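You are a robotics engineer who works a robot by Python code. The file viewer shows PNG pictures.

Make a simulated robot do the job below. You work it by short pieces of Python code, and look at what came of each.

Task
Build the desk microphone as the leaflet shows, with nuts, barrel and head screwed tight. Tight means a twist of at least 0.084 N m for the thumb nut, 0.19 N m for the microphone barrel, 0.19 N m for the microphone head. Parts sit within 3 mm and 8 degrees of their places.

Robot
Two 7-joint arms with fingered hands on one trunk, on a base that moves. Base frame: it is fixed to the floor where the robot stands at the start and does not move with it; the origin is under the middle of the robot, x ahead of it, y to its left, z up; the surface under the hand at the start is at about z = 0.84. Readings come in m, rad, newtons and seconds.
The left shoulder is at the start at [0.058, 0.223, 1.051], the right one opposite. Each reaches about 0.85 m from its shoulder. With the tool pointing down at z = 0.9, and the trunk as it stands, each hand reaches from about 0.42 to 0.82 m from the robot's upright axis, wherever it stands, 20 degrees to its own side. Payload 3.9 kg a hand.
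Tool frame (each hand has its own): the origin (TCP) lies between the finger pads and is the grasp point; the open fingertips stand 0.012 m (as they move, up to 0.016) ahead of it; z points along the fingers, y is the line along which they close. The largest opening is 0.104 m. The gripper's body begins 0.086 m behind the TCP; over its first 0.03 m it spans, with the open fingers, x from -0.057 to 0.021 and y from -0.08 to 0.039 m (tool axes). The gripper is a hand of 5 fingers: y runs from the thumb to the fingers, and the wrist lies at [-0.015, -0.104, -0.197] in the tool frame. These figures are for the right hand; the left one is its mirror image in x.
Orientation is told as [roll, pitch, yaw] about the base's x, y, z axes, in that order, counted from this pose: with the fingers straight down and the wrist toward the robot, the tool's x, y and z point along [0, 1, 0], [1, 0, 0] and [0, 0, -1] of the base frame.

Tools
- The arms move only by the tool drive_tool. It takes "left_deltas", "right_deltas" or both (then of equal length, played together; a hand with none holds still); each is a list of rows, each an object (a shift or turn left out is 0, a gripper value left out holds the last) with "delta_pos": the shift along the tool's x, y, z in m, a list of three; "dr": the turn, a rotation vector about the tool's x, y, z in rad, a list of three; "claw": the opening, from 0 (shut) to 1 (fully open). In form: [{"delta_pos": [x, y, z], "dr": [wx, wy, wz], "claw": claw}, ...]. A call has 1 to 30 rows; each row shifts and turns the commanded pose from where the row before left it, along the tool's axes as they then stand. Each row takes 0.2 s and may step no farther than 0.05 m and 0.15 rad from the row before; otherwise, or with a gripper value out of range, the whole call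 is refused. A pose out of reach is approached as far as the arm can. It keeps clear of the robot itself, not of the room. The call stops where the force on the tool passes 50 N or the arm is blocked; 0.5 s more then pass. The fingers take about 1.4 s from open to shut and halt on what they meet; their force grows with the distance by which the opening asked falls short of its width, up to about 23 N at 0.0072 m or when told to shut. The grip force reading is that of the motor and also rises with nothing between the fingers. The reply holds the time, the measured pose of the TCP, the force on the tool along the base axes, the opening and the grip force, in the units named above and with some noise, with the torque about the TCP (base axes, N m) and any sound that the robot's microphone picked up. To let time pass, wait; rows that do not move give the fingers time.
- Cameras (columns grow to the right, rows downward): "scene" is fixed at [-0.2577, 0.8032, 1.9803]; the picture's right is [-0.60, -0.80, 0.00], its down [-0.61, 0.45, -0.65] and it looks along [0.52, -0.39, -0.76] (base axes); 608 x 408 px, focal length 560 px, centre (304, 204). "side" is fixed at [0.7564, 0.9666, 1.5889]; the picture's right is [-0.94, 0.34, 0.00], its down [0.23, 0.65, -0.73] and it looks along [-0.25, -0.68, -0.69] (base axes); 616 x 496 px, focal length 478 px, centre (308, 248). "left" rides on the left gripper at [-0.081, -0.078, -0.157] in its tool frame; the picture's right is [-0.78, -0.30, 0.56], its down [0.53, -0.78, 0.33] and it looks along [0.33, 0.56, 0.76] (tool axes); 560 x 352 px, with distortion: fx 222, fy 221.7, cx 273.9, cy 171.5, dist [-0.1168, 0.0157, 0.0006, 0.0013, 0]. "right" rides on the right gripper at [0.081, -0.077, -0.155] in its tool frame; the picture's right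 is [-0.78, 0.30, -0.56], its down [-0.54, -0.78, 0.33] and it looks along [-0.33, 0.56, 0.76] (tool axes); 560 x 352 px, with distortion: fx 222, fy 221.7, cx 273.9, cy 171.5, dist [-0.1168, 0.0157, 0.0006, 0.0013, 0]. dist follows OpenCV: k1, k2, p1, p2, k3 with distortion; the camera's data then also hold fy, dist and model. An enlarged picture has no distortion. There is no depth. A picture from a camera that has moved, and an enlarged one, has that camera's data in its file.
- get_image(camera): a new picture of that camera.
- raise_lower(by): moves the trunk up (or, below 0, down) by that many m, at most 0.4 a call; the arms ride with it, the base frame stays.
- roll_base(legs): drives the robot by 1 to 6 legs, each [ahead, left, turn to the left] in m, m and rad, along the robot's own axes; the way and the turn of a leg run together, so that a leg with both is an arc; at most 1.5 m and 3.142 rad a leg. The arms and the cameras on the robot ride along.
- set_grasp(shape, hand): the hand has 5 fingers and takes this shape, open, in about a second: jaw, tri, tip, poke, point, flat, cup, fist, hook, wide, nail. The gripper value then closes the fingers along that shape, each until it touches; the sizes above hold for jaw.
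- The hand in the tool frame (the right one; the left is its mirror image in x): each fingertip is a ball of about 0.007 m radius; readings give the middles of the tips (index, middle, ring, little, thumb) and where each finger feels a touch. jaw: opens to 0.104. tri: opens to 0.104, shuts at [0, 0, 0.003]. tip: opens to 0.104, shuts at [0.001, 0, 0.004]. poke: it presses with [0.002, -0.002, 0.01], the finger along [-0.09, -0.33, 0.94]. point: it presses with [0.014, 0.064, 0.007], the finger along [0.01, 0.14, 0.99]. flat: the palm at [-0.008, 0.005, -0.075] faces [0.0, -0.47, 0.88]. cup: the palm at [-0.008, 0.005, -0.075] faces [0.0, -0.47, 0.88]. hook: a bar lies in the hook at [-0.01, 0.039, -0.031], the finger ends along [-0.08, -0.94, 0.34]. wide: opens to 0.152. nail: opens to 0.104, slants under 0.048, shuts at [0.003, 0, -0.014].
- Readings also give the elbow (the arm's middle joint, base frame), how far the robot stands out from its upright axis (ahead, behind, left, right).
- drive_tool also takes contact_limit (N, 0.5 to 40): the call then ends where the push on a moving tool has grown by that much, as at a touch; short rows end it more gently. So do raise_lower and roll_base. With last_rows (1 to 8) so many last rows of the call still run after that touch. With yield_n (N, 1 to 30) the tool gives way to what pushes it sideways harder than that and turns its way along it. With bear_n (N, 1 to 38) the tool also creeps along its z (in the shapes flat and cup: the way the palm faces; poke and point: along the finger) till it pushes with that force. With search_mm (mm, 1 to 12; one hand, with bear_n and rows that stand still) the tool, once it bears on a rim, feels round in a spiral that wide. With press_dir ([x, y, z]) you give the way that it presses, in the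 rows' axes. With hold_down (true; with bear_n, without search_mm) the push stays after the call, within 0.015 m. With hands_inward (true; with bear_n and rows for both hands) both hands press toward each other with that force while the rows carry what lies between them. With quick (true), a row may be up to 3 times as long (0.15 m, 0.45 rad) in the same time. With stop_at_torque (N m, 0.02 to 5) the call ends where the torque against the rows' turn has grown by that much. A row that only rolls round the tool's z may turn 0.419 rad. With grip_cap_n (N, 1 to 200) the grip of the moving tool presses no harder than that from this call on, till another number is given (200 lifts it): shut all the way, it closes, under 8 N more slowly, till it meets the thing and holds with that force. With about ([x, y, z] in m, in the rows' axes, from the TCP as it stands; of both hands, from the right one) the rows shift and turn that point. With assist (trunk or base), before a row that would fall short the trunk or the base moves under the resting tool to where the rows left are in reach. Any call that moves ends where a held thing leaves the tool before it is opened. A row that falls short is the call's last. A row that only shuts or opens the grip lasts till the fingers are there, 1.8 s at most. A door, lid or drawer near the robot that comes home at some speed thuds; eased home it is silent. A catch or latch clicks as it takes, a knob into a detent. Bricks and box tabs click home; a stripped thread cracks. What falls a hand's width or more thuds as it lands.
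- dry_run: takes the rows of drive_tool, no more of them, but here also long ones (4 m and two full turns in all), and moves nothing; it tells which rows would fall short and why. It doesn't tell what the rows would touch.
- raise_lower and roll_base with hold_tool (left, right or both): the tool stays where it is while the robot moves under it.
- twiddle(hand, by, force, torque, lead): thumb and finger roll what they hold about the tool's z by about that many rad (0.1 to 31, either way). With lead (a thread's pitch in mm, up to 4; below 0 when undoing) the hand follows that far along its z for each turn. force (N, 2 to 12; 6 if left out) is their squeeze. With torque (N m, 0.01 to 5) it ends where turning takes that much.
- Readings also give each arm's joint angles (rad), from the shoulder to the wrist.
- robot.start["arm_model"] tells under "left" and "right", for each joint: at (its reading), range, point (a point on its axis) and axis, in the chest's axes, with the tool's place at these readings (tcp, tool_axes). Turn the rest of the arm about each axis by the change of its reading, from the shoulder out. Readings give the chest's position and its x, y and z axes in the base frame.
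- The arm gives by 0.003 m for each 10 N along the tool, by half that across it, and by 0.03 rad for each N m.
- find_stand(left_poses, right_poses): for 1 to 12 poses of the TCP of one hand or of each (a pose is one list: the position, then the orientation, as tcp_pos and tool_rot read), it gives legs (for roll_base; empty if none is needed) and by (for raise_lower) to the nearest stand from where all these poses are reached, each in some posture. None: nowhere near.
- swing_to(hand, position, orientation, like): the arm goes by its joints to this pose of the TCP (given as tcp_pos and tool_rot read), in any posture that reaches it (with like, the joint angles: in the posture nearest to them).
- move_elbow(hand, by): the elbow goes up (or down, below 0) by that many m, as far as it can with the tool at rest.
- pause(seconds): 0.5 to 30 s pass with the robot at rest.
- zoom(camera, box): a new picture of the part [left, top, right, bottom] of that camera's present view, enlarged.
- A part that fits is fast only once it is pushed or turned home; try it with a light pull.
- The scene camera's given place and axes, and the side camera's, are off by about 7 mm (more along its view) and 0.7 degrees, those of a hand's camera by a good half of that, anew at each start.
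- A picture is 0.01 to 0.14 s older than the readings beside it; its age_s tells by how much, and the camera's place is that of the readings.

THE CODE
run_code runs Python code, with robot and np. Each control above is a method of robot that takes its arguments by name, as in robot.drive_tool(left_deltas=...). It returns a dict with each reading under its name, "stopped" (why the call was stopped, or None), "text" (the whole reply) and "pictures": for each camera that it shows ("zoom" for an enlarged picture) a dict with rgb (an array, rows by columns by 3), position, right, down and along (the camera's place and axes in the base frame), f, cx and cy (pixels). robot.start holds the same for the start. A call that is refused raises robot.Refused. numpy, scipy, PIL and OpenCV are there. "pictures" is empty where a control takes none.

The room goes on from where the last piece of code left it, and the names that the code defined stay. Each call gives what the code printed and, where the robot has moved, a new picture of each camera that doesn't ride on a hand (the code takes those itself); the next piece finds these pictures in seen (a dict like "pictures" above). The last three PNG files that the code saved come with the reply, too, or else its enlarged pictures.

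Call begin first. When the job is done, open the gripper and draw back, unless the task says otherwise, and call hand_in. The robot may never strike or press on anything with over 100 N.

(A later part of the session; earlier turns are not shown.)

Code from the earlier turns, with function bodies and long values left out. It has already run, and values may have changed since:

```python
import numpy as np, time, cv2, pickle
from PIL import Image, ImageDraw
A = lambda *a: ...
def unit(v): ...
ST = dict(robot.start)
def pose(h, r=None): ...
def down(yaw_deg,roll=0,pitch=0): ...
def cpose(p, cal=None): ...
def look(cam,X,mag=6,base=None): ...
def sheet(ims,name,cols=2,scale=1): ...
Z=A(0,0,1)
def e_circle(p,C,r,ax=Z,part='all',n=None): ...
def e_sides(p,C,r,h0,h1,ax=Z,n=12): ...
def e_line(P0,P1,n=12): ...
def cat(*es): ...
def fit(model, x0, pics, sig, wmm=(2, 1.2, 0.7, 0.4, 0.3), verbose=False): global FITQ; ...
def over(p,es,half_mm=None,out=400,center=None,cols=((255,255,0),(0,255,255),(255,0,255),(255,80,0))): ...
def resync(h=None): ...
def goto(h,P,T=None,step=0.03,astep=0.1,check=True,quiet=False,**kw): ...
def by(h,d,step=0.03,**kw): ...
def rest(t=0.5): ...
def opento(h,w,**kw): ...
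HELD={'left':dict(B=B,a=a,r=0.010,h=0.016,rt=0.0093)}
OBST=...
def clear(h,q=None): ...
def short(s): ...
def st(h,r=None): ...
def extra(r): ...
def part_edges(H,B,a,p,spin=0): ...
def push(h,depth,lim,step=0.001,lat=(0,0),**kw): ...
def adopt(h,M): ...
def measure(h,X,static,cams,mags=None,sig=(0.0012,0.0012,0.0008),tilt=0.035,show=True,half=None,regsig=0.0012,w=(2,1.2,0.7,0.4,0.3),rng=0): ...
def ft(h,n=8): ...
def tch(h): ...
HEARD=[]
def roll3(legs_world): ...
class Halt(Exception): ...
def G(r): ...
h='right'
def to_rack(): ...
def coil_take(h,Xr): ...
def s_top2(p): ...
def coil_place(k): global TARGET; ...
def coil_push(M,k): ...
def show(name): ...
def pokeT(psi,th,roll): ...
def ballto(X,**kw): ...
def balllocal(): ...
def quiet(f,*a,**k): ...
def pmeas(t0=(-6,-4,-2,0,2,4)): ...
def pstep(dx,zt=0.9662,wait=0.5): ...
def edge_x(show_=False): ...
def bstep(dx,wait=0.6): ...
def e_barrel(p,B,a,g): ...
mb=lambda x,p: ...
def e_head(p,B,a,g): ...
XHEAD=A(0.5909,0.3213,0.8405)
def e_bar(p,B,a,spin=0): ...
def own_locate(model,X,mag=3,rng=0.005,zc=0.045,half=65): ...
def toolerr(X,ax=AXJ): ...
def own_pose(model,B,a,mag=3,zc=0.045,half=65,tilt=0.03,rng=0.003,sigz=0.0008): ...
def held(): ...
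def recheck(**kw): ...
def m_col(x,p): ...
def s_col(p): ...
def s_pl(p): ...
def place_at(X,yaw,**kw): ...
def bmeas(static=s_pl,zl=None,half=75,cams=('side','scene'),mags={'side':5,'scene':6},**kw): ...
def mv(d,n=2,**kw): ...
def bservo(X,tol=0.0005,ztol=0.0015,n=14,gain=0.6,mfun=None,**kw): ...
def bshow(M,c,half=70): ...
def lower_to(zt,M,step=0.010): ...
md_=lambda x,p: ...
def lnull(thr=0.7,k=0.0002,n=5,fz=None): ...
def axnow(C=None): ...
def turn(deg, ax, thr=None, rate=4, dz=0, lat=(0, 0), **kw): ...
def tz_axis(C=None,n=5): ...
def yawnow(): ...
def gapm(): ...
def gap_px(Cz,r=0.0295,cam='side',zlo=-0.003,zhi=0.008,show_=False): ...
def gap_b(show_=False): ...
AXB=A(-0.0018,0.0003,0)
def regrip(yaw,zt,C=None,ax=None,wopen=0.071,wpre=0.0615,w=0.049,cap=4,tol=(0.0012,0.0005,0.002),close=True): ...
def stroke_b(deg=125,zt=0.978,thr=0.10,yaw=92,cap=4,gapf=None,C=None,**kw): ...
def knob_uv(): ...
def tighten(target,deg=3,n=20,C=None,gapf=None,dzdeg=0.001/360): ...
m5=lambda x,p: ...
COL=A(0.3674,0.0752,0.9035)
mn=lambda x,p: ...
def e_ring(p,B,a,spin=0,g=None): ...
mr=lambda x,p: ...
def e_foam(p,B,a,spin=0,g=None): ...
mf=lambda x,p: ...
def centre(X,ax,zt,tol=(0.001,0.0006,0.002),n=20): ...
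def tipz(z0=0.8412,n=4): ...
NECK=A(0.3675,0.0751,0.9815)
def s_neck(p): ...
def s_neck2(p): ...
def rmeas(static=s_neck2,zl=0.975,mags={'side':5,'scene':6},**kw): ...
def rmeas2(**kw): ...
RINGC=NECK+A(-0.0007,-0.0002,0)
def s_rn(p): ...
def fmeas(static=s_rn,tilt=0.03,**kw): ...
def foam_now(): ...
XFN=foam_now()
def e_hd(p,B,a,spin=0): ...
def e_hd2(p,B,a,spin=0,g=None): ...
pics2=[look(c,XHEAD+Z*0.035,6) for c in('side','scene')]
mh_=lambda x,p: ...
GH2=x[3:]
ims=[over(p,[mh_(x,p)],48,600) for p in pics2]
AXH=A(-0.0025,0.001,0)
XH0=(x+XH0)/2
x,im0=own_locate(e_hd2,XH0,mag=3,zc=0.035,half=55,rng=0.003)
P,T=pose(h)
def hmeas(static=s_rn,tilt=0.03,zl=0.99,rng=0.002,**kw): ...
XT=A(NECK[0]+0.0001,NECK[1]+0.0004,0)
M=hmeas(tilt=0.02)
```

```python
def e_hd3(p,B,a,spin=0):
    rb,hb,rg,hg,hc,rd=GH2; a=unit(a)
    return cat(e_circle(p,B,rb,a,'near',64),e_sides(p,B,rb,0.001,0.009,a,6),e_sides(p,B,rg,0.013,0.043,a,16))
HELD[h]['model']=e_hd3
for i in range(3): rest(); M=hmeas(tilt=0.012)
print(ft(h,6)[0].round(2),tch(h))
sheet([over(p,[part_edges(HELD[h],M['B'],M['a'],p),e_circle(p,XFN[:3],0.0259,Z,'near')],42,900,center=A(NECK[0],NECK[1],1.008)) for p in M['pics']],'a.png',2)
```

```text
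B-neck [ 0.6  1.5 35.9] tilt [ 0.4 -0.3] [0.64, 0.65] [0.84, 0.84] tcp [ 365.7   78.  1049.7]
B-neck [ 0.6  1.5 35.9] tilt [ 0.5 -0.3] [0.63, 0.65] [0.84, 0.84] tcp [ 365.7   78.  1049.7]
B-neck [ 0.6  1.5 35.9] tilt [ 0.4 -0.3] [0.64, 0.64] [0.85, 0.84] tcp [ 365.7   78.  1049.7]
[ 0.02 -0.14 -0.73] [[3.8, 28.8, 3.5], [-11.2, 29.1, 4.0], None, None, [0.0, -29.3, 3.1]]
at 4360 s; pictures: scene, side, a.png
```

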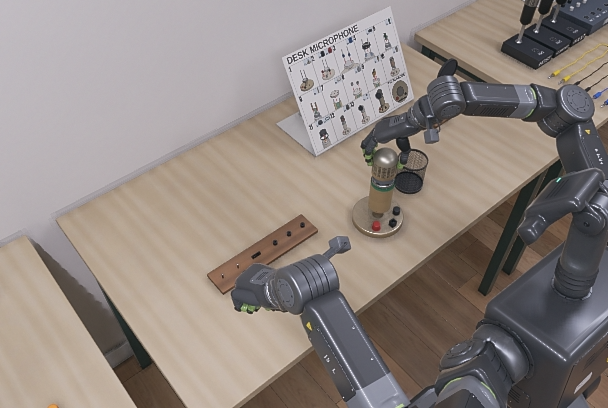

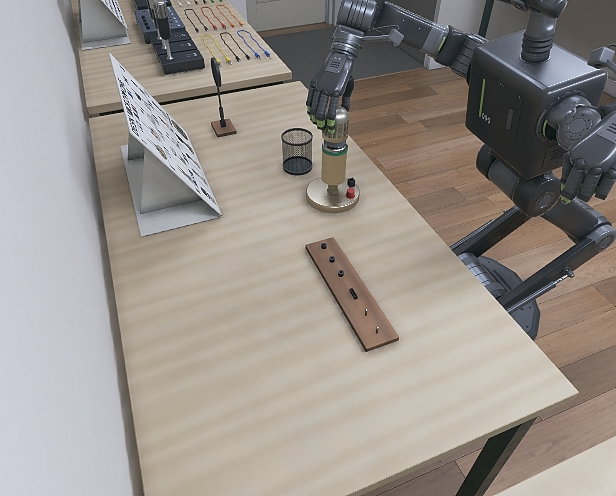

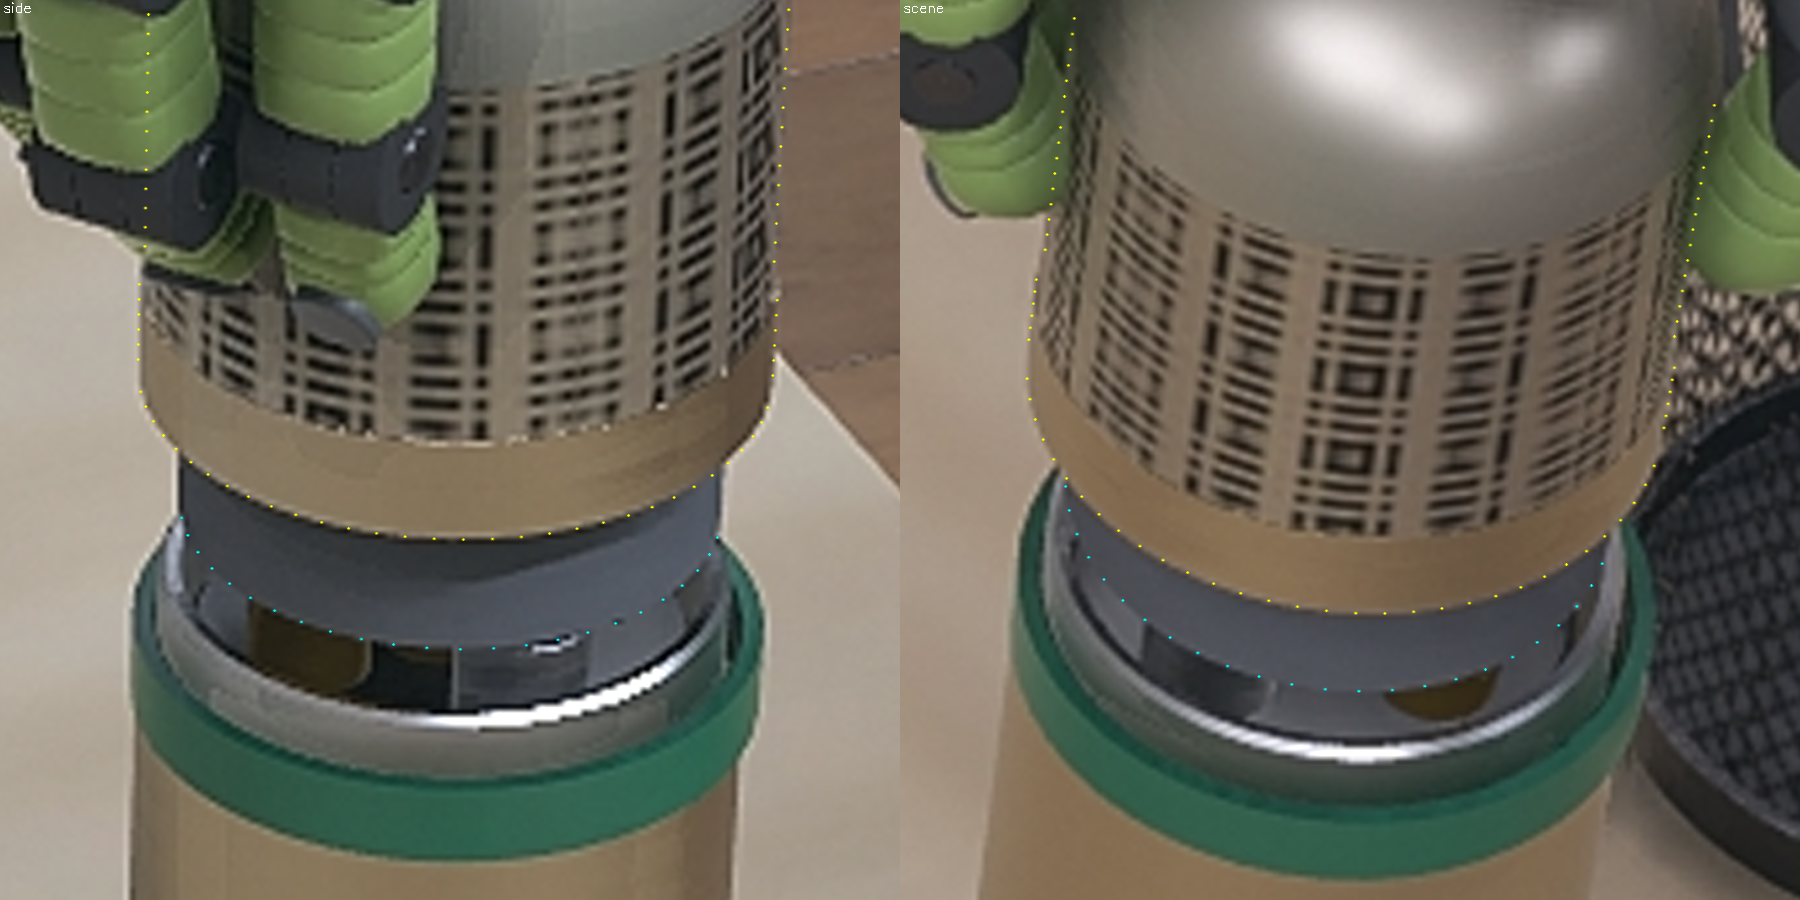

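```python
adopt(h,M)
def s_rn2(p): return cat(e_sides(p,NECK,0.0295,-0.05,-0.004,Z,12),e_circle(p,COL-Z*0.0051,0.0295,Z,'near'),e_circle(p,RINGC,0.0305,Z,'near'))
while M['B'][2]>NECK[2]+0.0195:
    e=(NECK-M['B'])[:2]; s=push(h,min(0.009,M['B'][2]-NECK[2]-0.018),1.2,step=0.001,lat=tuple(np.clip(e*0.5,-0.0007,0.0007)))
    if s: raise Halt(s)
    M=hmeas(static=s_rn2,tilt=0.012,zl=0.98)
M=bservo(NECK+Z*0.0172,tol=0.0004,ztol=0.0012,gain=0.35,n=20,mfun=hmeas,tilt=0.012,static=s_rn2,zl=0.98); print(ft(h,4)[0].round(2)); bshow(M,A(NECK[0],NECK[1],1.01),half=55)
```

```text
r p=[0.3656 0.0768 1.0423] rpy=[ 1.  -0.1 39.9] F=[ 0.3 -0.1 -0.1] T=[-0.04, -0.01, 0.01] w=0.0522 g=7.0 | None 
B-neck [-0.8  0.4 26.7] tilt [ 0.4 -0.5] [0.65, 0.59] [0.99, 0.92] tcp [ 365.6   76.8 1042.3]
r p=[0.3651 0.0748 1.0321] rpy=[ 1.  -0.1 39.9] F=[-0.1 -0.1 -0.6] T=[0.03, -0.01, 0.0] w=0.0523 g=7.3 | None 
B-neck [ 0.3 -1.4 17.4] tilt [ 0.4 -0.2] [0.67, 0.56] [0.99, 0.93] tcp [ 365.1   74.8 1032.1]
B-neck [ 0.2 -1.1 17.4] tilt [ 0.5 -0.4] [0.67, 0.49] [0.99, 0.93] tcp [ 365.    74.8 1032.2]
B-neck [-0.4 -0.2 17.3] tilt [ 0.4 -0.2] [0.63, 0.54] [0.99, 0.93] tcp [ 364.7   77.5 1034.4]
B-neck [-0.8  0.4 17.4] tilt [ 0.6 -0.4] [0.66, 0.5] [0.99, 0.93] tcp [ 364.7   77.4 1034.4]
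B-neck [-0.9  0.8 18.1] tilt [ 0.5 -0.4] [0.68, 0.53] [0.99, 0.94] tcp [ 364.1   76.4 1033.1]
B-neck [-0.4 -0.3 17.7] tilt [ 0.2 -0.3] [0.66, 0.52] [0.99, 0.93] tcp [ 364.6   76.4 1033.1]
B-neck [-0.2  0.8 17.6] tilt [ 0.5 -0.3] [0.66, 0.53] [0.99, 0.92] tcp [ 365.7   77.2 1032.9]
B-neck [-0.5  0.1 17.3] tilt [ 0.3 -0.4] [0.67, 0.51] [0.99, 0.94] tcp [ 364.4   77.7 1031.8]
B-neck [ 0.9  0.1 16.9] tilt [-0.  -0.3] [0.6, 0.57] [0.99, 0.93] tcp [ 366.2   77.3 1032.8]
B-neck [ 0.1  0.8 17.1] tilt [ 1.3 -0.9] [0.61, 0.59] [0.99, 0.94] tcp [ 366.2   77.3 1032.9]
B-neck [ 0.6 -0.4 16.5] tilt [ 0.4 -0.8] [0.58, 0.53] [0.99, 0.93] tcp [ 365.8   75.  1031.9]
B-neck [ 0.1  0.6 17.5] tilt [ 0.7 -0.8] [0.58, 0.53] [0.99, 0.92] tcp [ 366.3   76.7 1032.7]
B-neck [-0.5 -0.7 17.1] tilt [ 1. -1.] [0.6, 0.5] [0.99, 0.93] tcp [ 365.7   74.2 1032.7]
B-neck [-0.2 -0.9 16.6] tilt [ 0.  -0.6] [0.63, 0.54] [0.99, 0.94] tcp [ 365.7   74.3 1032.7]
B-neck [-0.2 -1.  16.7] tilt [-0.  -0.4] [0.61, 0.57] [0.99, 0.93] tcp [ 365.7   74.3 1032.8]
B-neck [ 0.7  0.2 17.3] tilt [-0.2 -0.5] [0.62, 0.62] [0.99, 0.93] tcp [ 366.1   76.8 1032.6]
B-neck [ 1.1 -0.3 17.4] tilt [ 0.3 -0.3] [0.69, 0.51] [0.99, 0.94] tcp [ 366.1   76.7 1032.6]
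B-neck [ 0.9 -0.1 17.2] tilt [-0.4 -0.3] [0.65, 0.58] [0.99, 0.93] tcp [ 366.1   76.7 1032.6]
B-neck [-1.1  1.5 18.4] tilt [ 0.7 -0.8] [0.65, 0.51] [0.99, 0.93] tcp [ 364.    76.9 1034.5]
B-neck [ 0.1  0.9 16.9] tilt [ 0.3 -0.9] [0.57, 0.48] [0.99, 0.92] tcp [ 365.2   77.  1032.5]
B-neck [-0.2  0.3 16.9] tilt [ 0.7 -0.8] [0.61, 0.55] [0.99, 0.93] tcp [ 365.2   77.2 1031.7]
not settled
[-0.08  0.05 -0.65]
at 4393 s; pictures: scene, side, a.png
```

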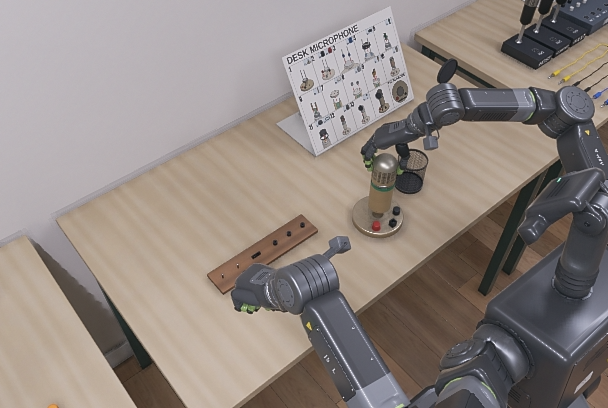

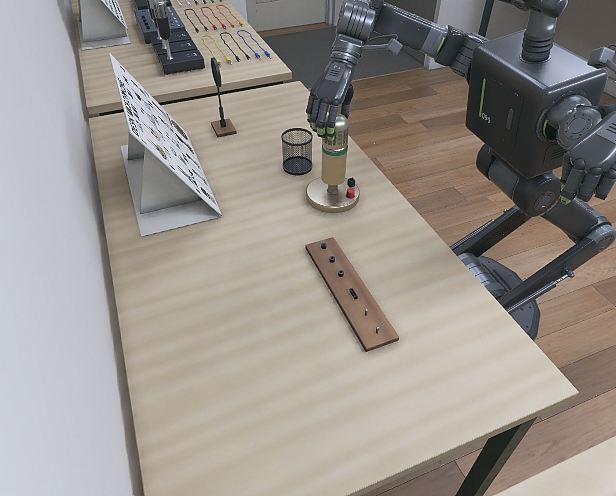

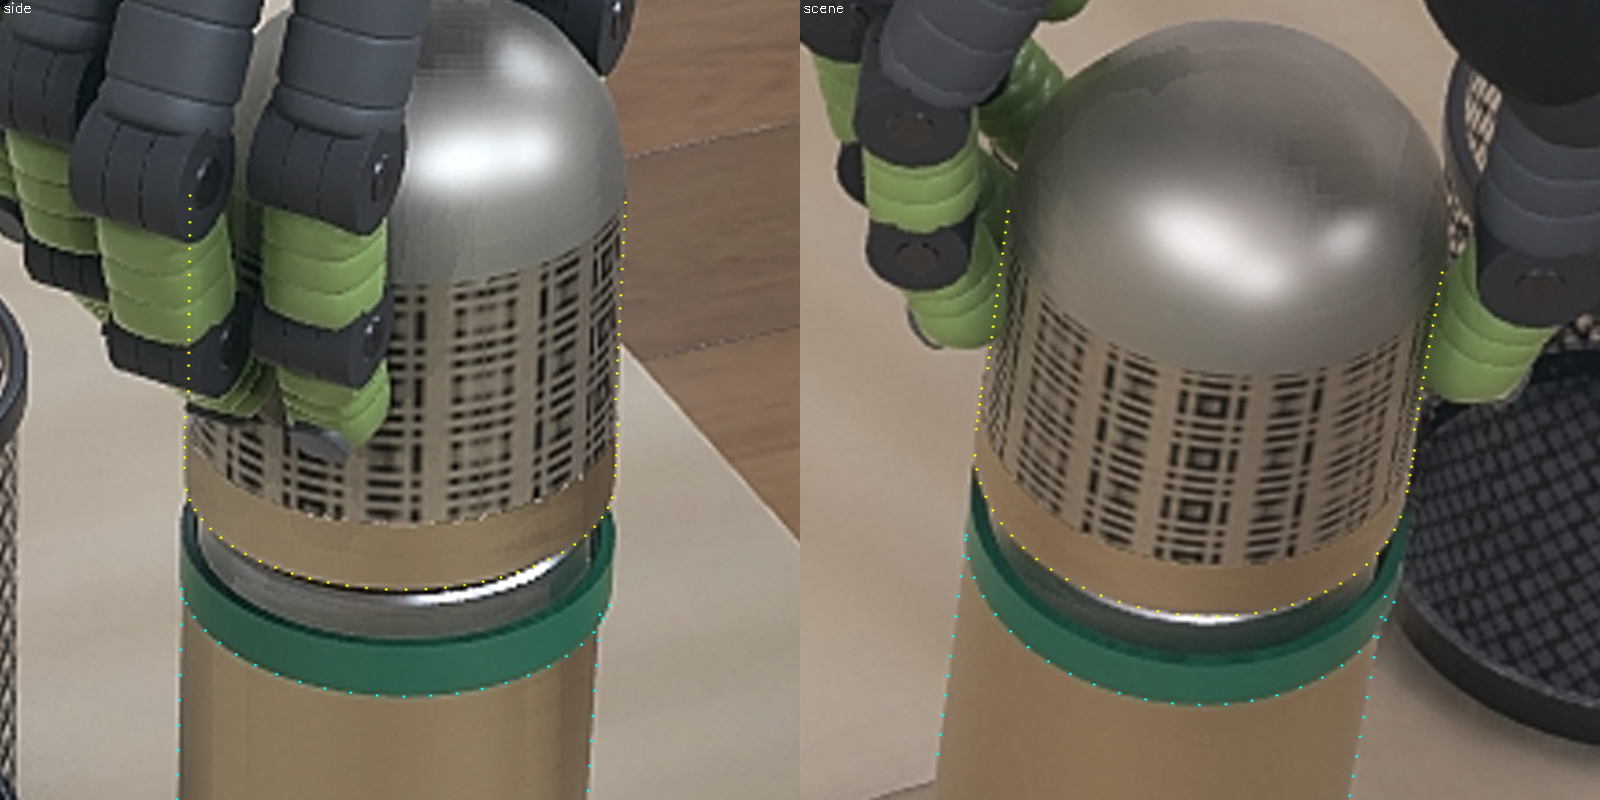

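```python
M=bservo(NECK+Z*0.0168,tol=0.0006,ztol=0.0015,gain=0.3,n=10,mfun=hmeas,tilt=0.012,static=s_rn2,zl=0.98)
s=push(h,0.009,2.0,step=0.0007); M=hmeas(static=s_rn2,tilt=0.015,zl=0.98); print(ft(h,5)[:2],tch(h),HEARD); bshow(M,A(NECK[0],NECK[1],1.005),half=55)
```

```text
B-neck [-0.3  0.4 16.9] tilt [ 0.6 -0.7] [0.58, 0.54] [0.99, 0.93] tcp [ 365.2   77.3 1031.7]
r p=[0.3646 0.0765 1.0277] rpy=[ 1.   0.  39.9] F=[ 0.1  1.9 -1.8] T=[0.01, 0.0, -0.04] w=0.0524 g=7.0 | stopped in row 9 (right hand): touch 
B-neck [-0.1 -0.1 11.1] tilt [ 0.1 -0.3] [0.7, 0.62] [0.96, 0.92] tcp [ 364.6   76.5 1027.7]
(array([ 0.016,  1.778, -2.24 ]), array([-0.002,  0.01 ,  0.024])) [[4.5, 28.9, 4.0], [-10.4, 29.2, 3.4], None, None, [-0.4, -29.7, 3.0]] []
at 4398 s; pictures: scene, side, a.png
```

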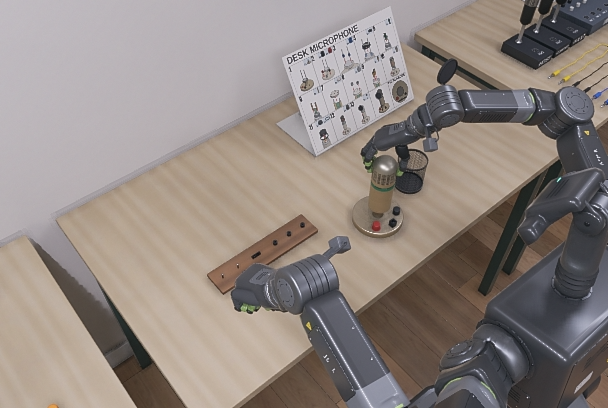

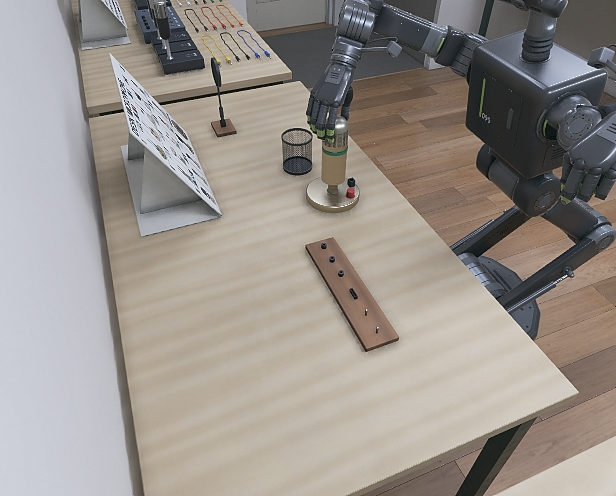

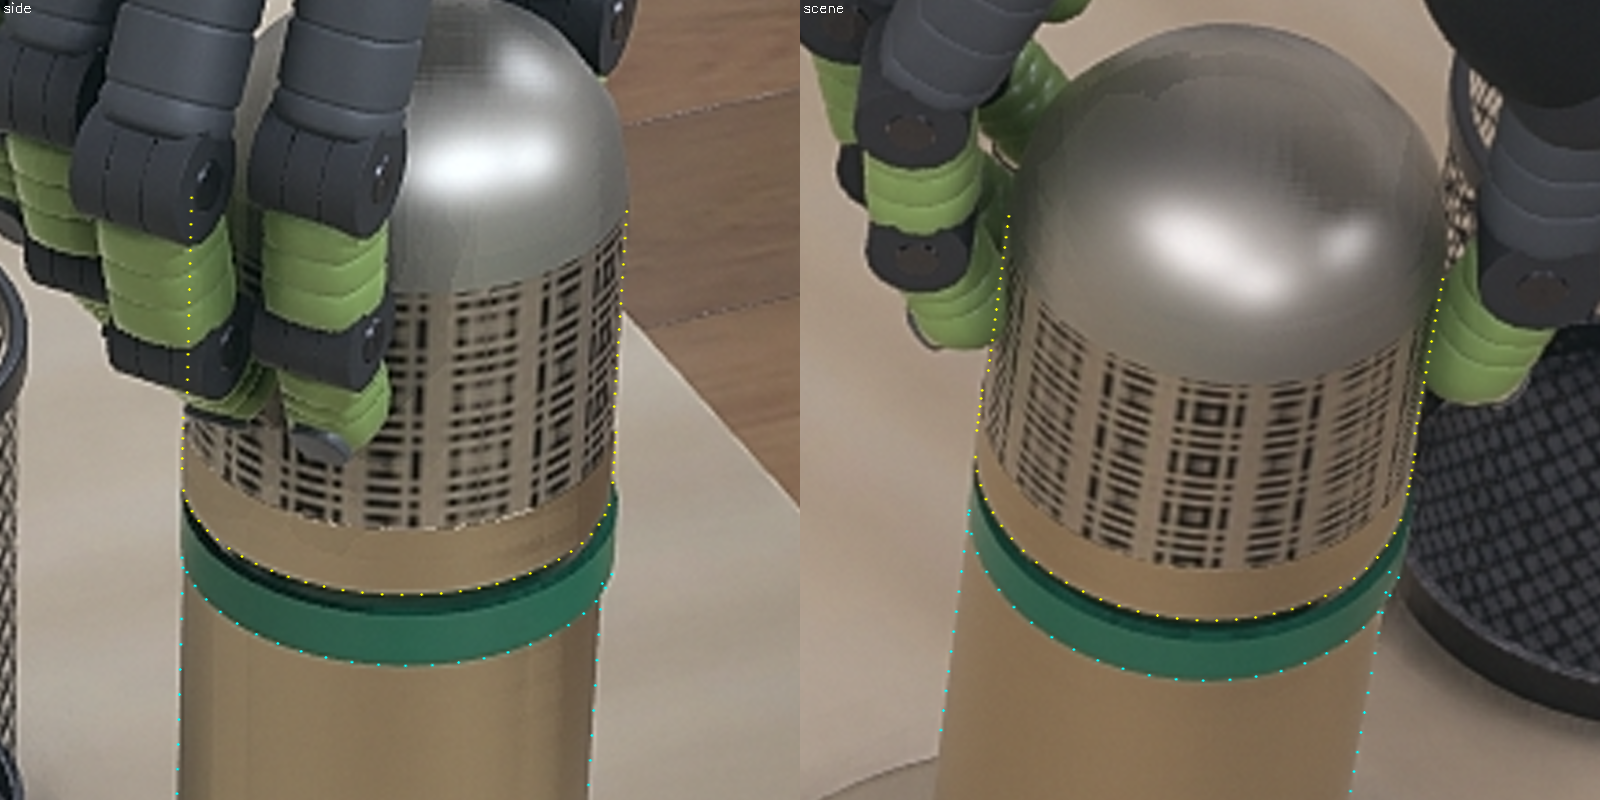

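```python
def gap_h(show_=False):
    zs,pr=gap_px(NECK+Z*0.0073,r=0.030,zlo=-0.001,zhi=0.008,show_=show_); hi=np.median(pr[zs>0.006]); k=np.nonzero(pr<0.5*(hi+pr.min()))[0].max()
    return 1000*np.interp(0.5*(hi+pr.min()),pr[k:k+2],zs[k:k+2])
print(gap_h(True))
K0=knob_uv()
opento(h,0.049,grip_cap_n=3.5); rest(); print(st(h))
r=turn(72,axnow(NECK)*0.5+AXB*0.5,thr=0.10,dz=0.0002); s=r['stopped']; e=extra(r); rest(); F,tz=tz_axis(NECK)
print('yaw',round(yawnow(),1),'F',F.round(1),'tz',round(tz,3),'gap',round(gap_h(),2),'ax',(axnow(NECK)*1000).round(1),'z',round(pose(h)[0][2],4),short(s),e,ST['right_joint angles'],(knob_uv()-K0).round(2))
if not s: s=stroke_b(zt=1.0265,cap=3.5,gapf=gap_h,C=NECK,wpre=0.0625)
print((knob_uv()-K0).round(2)); p=look('side',NECK+Z*0.0,4); Image.fromarray(p['rgb']).save('a.png')
```

```text
[78, 78, 78, 78, 77, 79, 83, 86, 77, 58, 41, 37, 39, 40, 41, 45, 49, 52, 51, 51, 51, 51, 50, 44, 37, 47, 83, 119, 133, 126, 119, 118, 118, 118, 118, 119, 119, 118, 118, 118, 118, 118, 118, 118, 118]
4.174352462974967
r p=[0.3645 0.0763 1.028 ] rpy=[ 0.9 -0.1 40. ] F=[-0.   1.2 -2. ] T=[-0.02, -0.02, -0.01] w=0.0531 g=3.6
yaw -32.2 F [-1.4  0.5  1.5] tz 0.013 gap 3.91 ax [-3.  1. -0.] z 1.0263 None  [2.258, 0.169, -1.744, 1.484, 1.463, -1.693, 1.794] [-0.09 -0.09]
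regrip 3 [0.7 0.3 0.3] F [0.1 0.6 0.1] g 3.2 [True, True, False, False, True]
  yaw -33.3 F [-1.   0.1  0. ] tz 0.025 gap 3.6 ax [-0.9  0.   0. ] z 1.0271 None 
[-0.04 -0.03]
at 4428 s; pictures: scene, side, a.png
```

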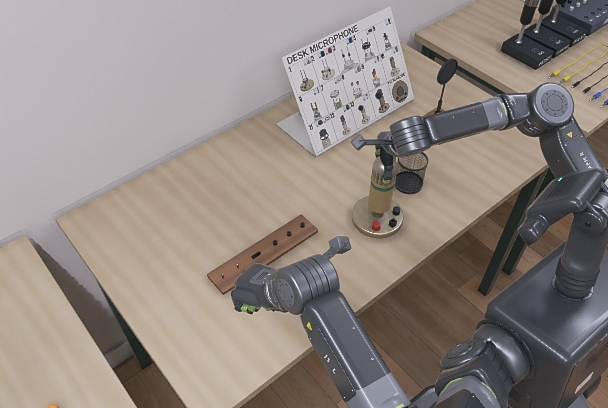

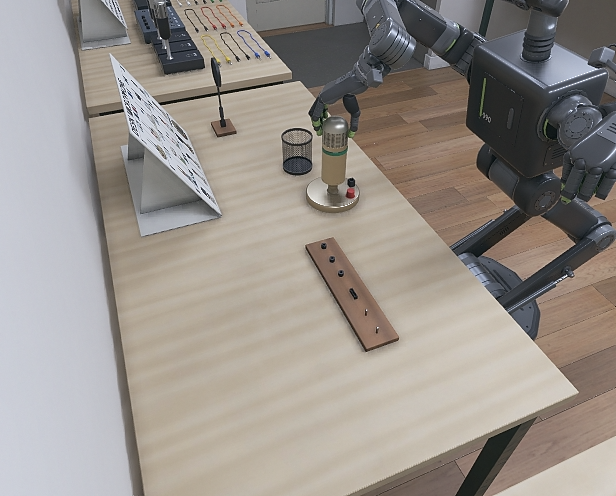

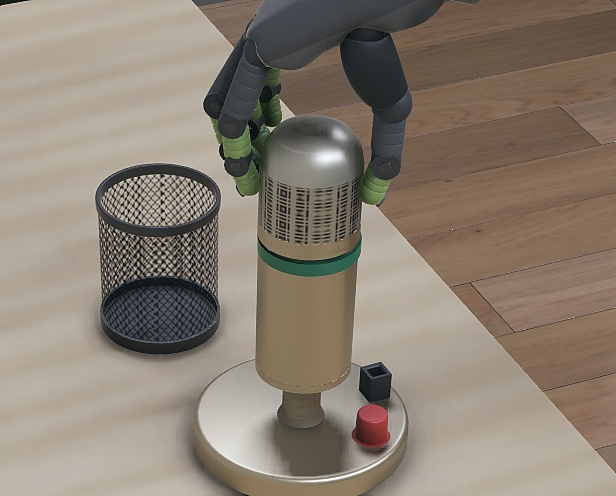

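```python
for i in range(9):
    s=stroke_b(zt=1.0255,cap=3.5,gapf=gap_h,C=NECK,wpre=0.0625); k=knob_uv()-K0
    if np.linalg.norm(k)>0.6: print('knob moved',k); break
    if s: break
print(k.round(2),HEARD); p=look('side',NECK+Z*0.0,6); Image.fromarray(p['rgb']).save('a.png')
```

```text
regrip 0 [ 1.1 -0.  -1.1] F [0.  1.8 0.6] g 3.0 [True, True, False, False, True]
  yaw -33.0 F [-2.5  0.6  0.1] tz 0.039 gap 3.26 ax [-0.1 -1.1  0. ] z 1.0263 None 
regrip 0 [1.1 0.1 0.1] F [0.2 0.4 0.2] g 3.7 [True, True, False, False, True]
  yaw -33.1 F [-3.1  0.8 -0.6] tz -0.004 gap 2.91 ax [ 0.1 -0.1 -0. ] z 1.0264 None 
regrip 0 [ 1.  -0.2  0.7] F [-0.4 -0.2  0.5] g 3.9 [True, True, False, False, True]
  yaw -33.1 F [-3.4  0.5 -0.1] tz 0.039 gap 2.56 ax [-1.4  0.3 -0. ] z 1.0263 None 
regrip 4 [-0.5 -0.2  0.7] F [0.5 1.  0.1] g 3.7 [True, True, False, False, True]
  yaw -33.3 F [-2.1  0.1  0. ] tz 0.04 gap 2.25 ax [-1.   0.2  0. ] z 1.0252 None 
regrip 1 [ 0.8 -0.4  0.4] F [-0.3 -0.6  0.3] g 3.8 [True, True, False, False, True]
  yaw -33.2 F [-2.2  0.6  1.6] tz 0.031 gap 1.88 ax [-2.8  1.4 -0. ] z 1.0265 None 
regrip 1 [1.  0.3 1.2] F [-0.5  0.9  0.4] g 3.5 [True, True, False, False, True]
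  yaw -33.3 F [-1.7  0.9  1.8] tz 0.048 gap 1.59 ax [ 0.1 -0.3  0. ] z 1.0229 None 
regrip 8 [1.  0.2 0.4] F [ 0.3 -0.1 -0.2] g 3.5 [True, True, False, False, True]
  yaw -33.1 F [-2.3  0.5  0.1] tz 0.023 gap 1.28 ax [0.4 0.4 0. ] z 1.0267 None 
regrip 2 [-0.2  0.1  0.2] F [ 0.   1.5 -0.1] g 3.3 [True, True, False, False, True]
  yaw 25.2 F [ 0.7 -1.   0.2] tz 0.054 gap 1.17 ax [-1.6  0.4 -0. ] z 1.0259 stopped in row 17 (right hand): the torque grew by the amount asked 
[0.22 0.09] []
at 4588 s; pictures: scene, side, a.png
```

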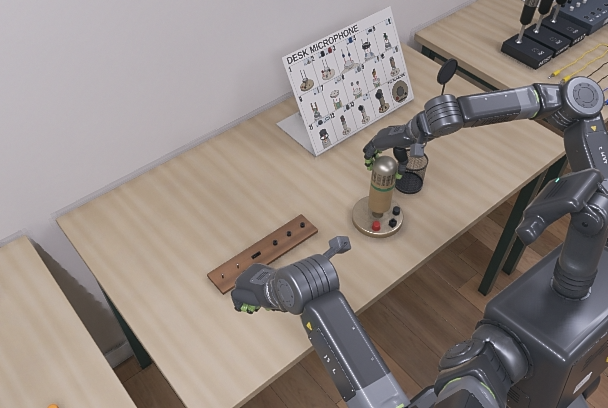

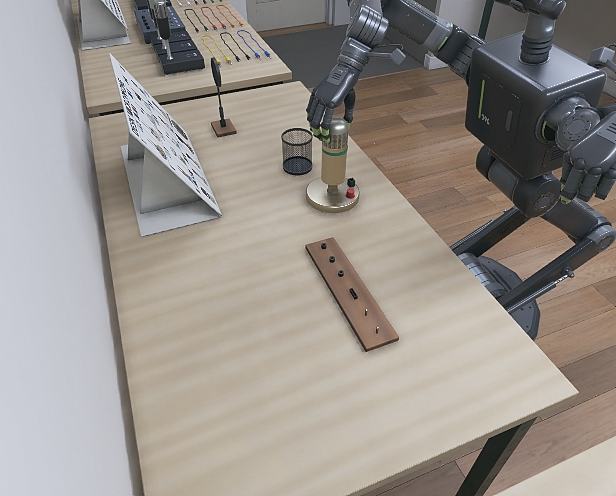

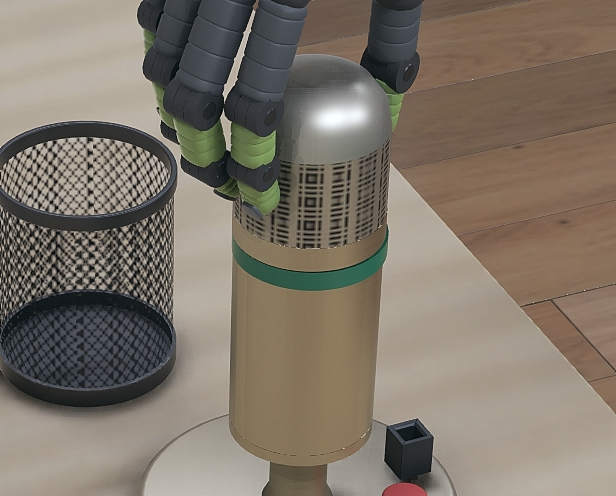

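```python
regrip(80,1.0255,C=NECK,wpre=0.0625,cap=4,tol=(0.0008,0.0005,0.002)); K0=knob_uv()
opento(h,0.047,grip_cap_n=13); rest(0.8); print(st(h),tch(h))
tz=tighten(0.22,deg=3,n=10,C=NECK,gapf=gap_h); print(tz_axis(NECK,10))
```

```text
regrip 4 [0.4 0.  0.6] F [ 0. -0. -0.] g 4.3 [True, True, False, False, True]
r p=[0.3659 0.0747 1.0261] rpy=[-0.1  0.1 80. ] F=[-0.7 -1.2  0.2] T=[0.0, 0.01, 0.01] w=0.0516 g=13.4 [[3.5, 29.5, 3.6], [-8.7, 28.4, 4.8], None, None, [0.3, -27.9, 3.0]]
  yaw 77.3 F [ 0.9 -0.  -0.1] tz 0.117 gap 1.19 knob [0. 0.] g 13.0 None 
  yaw 74.4 F [0.2 1.2 0.2] tz 0.162 gap 1.18 knob [0. 0.] g 12.9 None 
  yaw 71.4 F [ 0.3 -1.6 -0.2] tz 0.149 gap 1.14 knob [0.1 0.1] g 12.3 None 
  yaw 68.5 F [ 3.2 -0.4  0.1] tz 0.231 gap 1.16 knob [0.1 0.2] g 12.8 None 
(array([ 2.816, -0.501, -0.02 ]), np.float64(0.12644829999999999))
at 4619 s; pictures: scene, side, 8695_zoom.png, 8704_zoom.png, 8705_zoom.png
```

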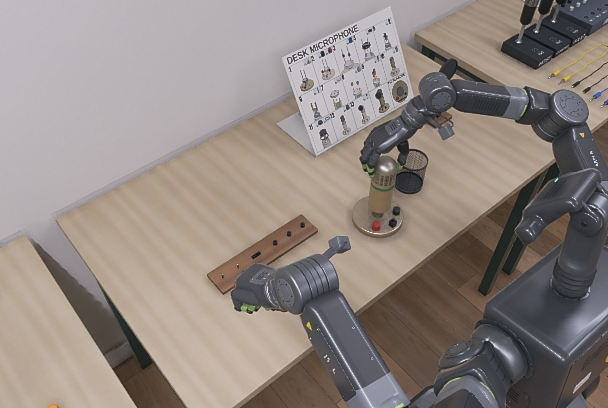

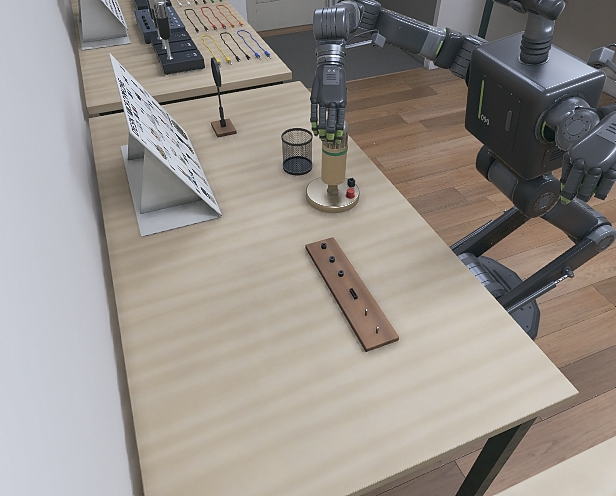

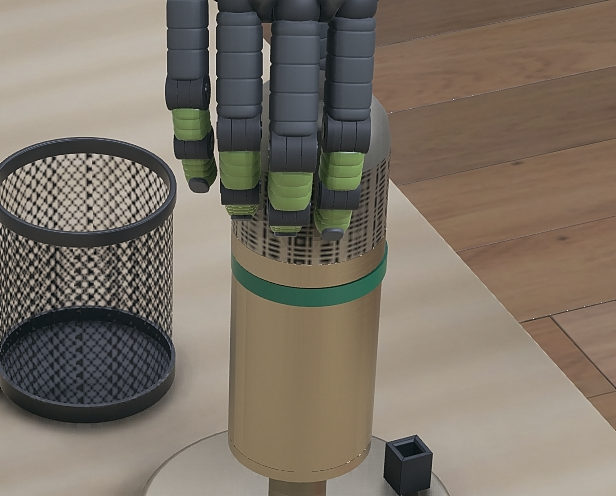

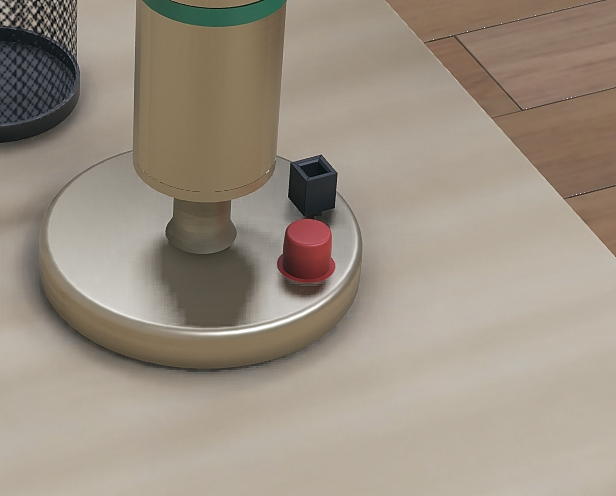

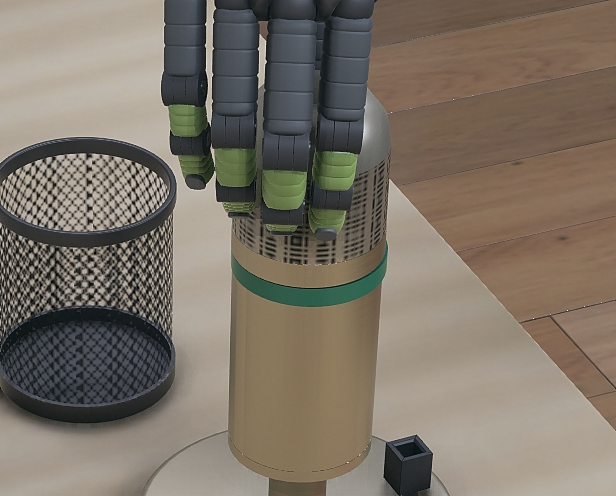

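```python
def tighten2(target,deg=1.5,n=20,C=None,gapf=None,kmax=1.2):
    F=ft(h,2)[0]
    for i in range(n):
        r=turn(deg,axnow(C)*0.5+AXB*0.5,rate=0.75,lat=tuple(np.clip(F[:2]*0.00012,-0.0004,0.0004))); s=r['stopped']; e=extra(r); rest(); F,tz=tz_axis(C,6); k=knob_uv()-K0
        print('  yaw',round(yawnow(),1),'F',F.round(1),'tz',round(tz,3),'gap',round((gapf or gap_b)(),2),'knob',k.round(2),'g',ST['right_finger_force'],short(s),e)
        if s or tz>target or np.linalg.norm(k)>kmax or np.linalg.norm(F[:2])>4.2: break
    return tz
tz=tighten2(0.275,n=10,C=NECK,gapf=gap_h); print(tz_axis(NECK,10),HEARD)
```

```text
yaw 66.7 F [-0.5 -1.1  0.1] tz 0.122 gap 1.14 knob [0.06 0.14] g 12.1 None 
  yaw 65.4 F [-1.4  0.2  0.2] tz 0.213 gap 1.16 knob [0.08 0.13] g 11.7 None 
  yaw 63.9 F [-0.5 -1.3  0.3] tz 0.247 gap 1.13 knob [0.11 0.16] g 12.2 None 
  yaw 62.7 F [-0.2 -0.4  0.3] tz 0.25 gap 1.13 knob [0.11 0.17] g 12.6 None 
  yaw 60.8 F [1.1 1.5 0.6] tz 0.27 gap 1.17 knob [0.12 0.17] g 12.4 None 
  yaw 59.5 F [ 1.6  1.4 -0.1] tz 0.297 gap 1.19 knob [0.16 0.24] g 12.2 None 
(array([1.965, 1.462, 0.024]), np.float64(0.2886761)) []
at 4641 s; pictures: scene, side, 8768_zoom.png, 8777_zoom.png, 8778_zoom.png
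```

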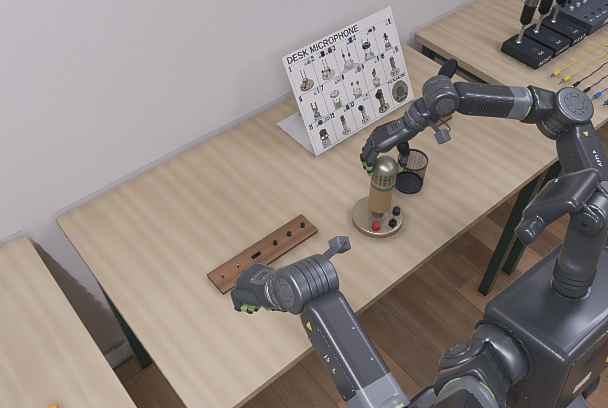

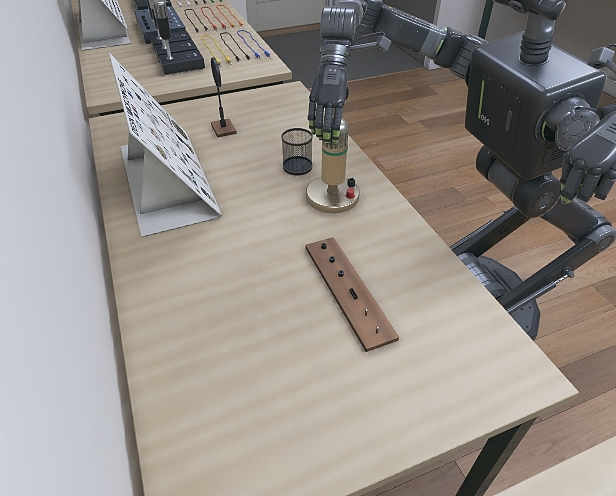

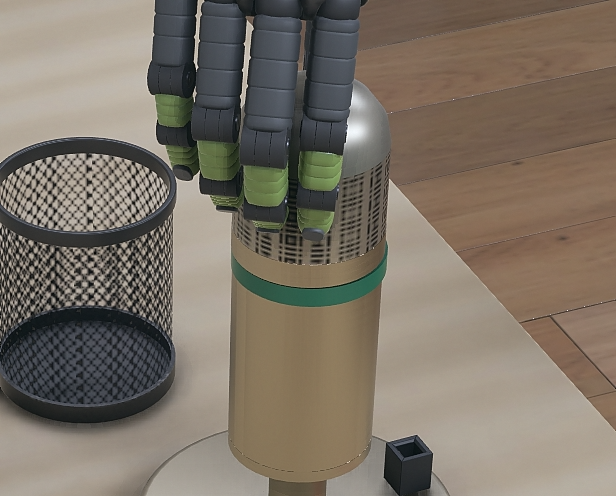

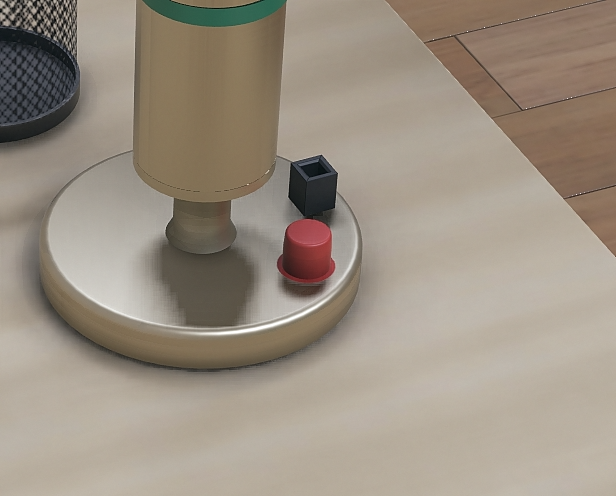

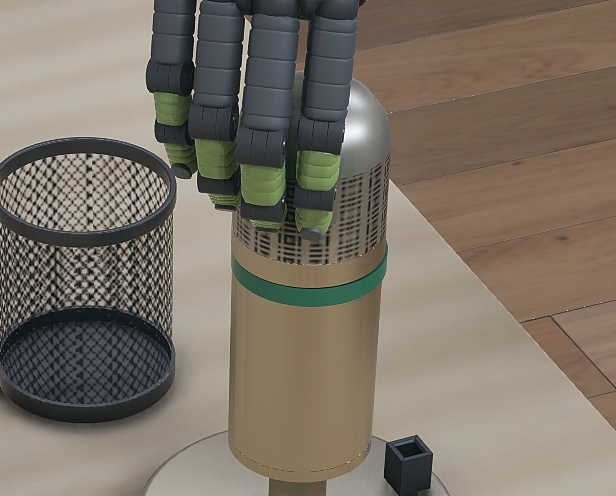

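```python
opento(h,0.057,grip_cap_n=8); opento(h,0.076); rest(); print(st(h),tch(h))
G(by(h,A(0,0,0.07),step=0.008,contact_limit=2)); G(by(h,A(-0.03,-0.04,0.035),step=0.02))
OBST['mic']=[A(0.3675,0.0751,1.065),0.03]
print('knob',(knob_uv()-K0).round(2),'gaps',gap_b(),gap_h())
XPOP=A(0.548,-0.39,0.95)
ims=[over(look(c,XPOP,m_),[e_line(XPOP,XPOP+Z*0.0001,2)],130,950,center=XPOP) for c,m_ in(('side',5),('scene',4.5))]
sheet(ims,'a.png',2)
```

```text
r p=[0.3656 0.0733 1.0258] rpy=[ 0.2  0.1 59. ] F=[ 0.1 -0.2  0.1] T=[0.0, -0.01, -0.02] w=0.0774 g=0.1 [None, None, None, None, None]
r p=[0.3652 0.0737 1.0971] rpy=[ 0.3  0.1 59. ] F=[-0.1  0.5  0.4] T=[-0.01, 0.0, 0.0] w=0.0774 g=0.1 
r p=[0.3351 0.0363 1.1312] rpy=[ 0.2  0.1 59. ] F=[ 0.4  0.  -0.1] T=[0.02, 0.0, -0.01] w=0.0774 g=0.1 
knob [0.13 0.17] gaps 0.11973297 1.1635693840188195
at 4648 s; pictures: scene, side, a.png
```

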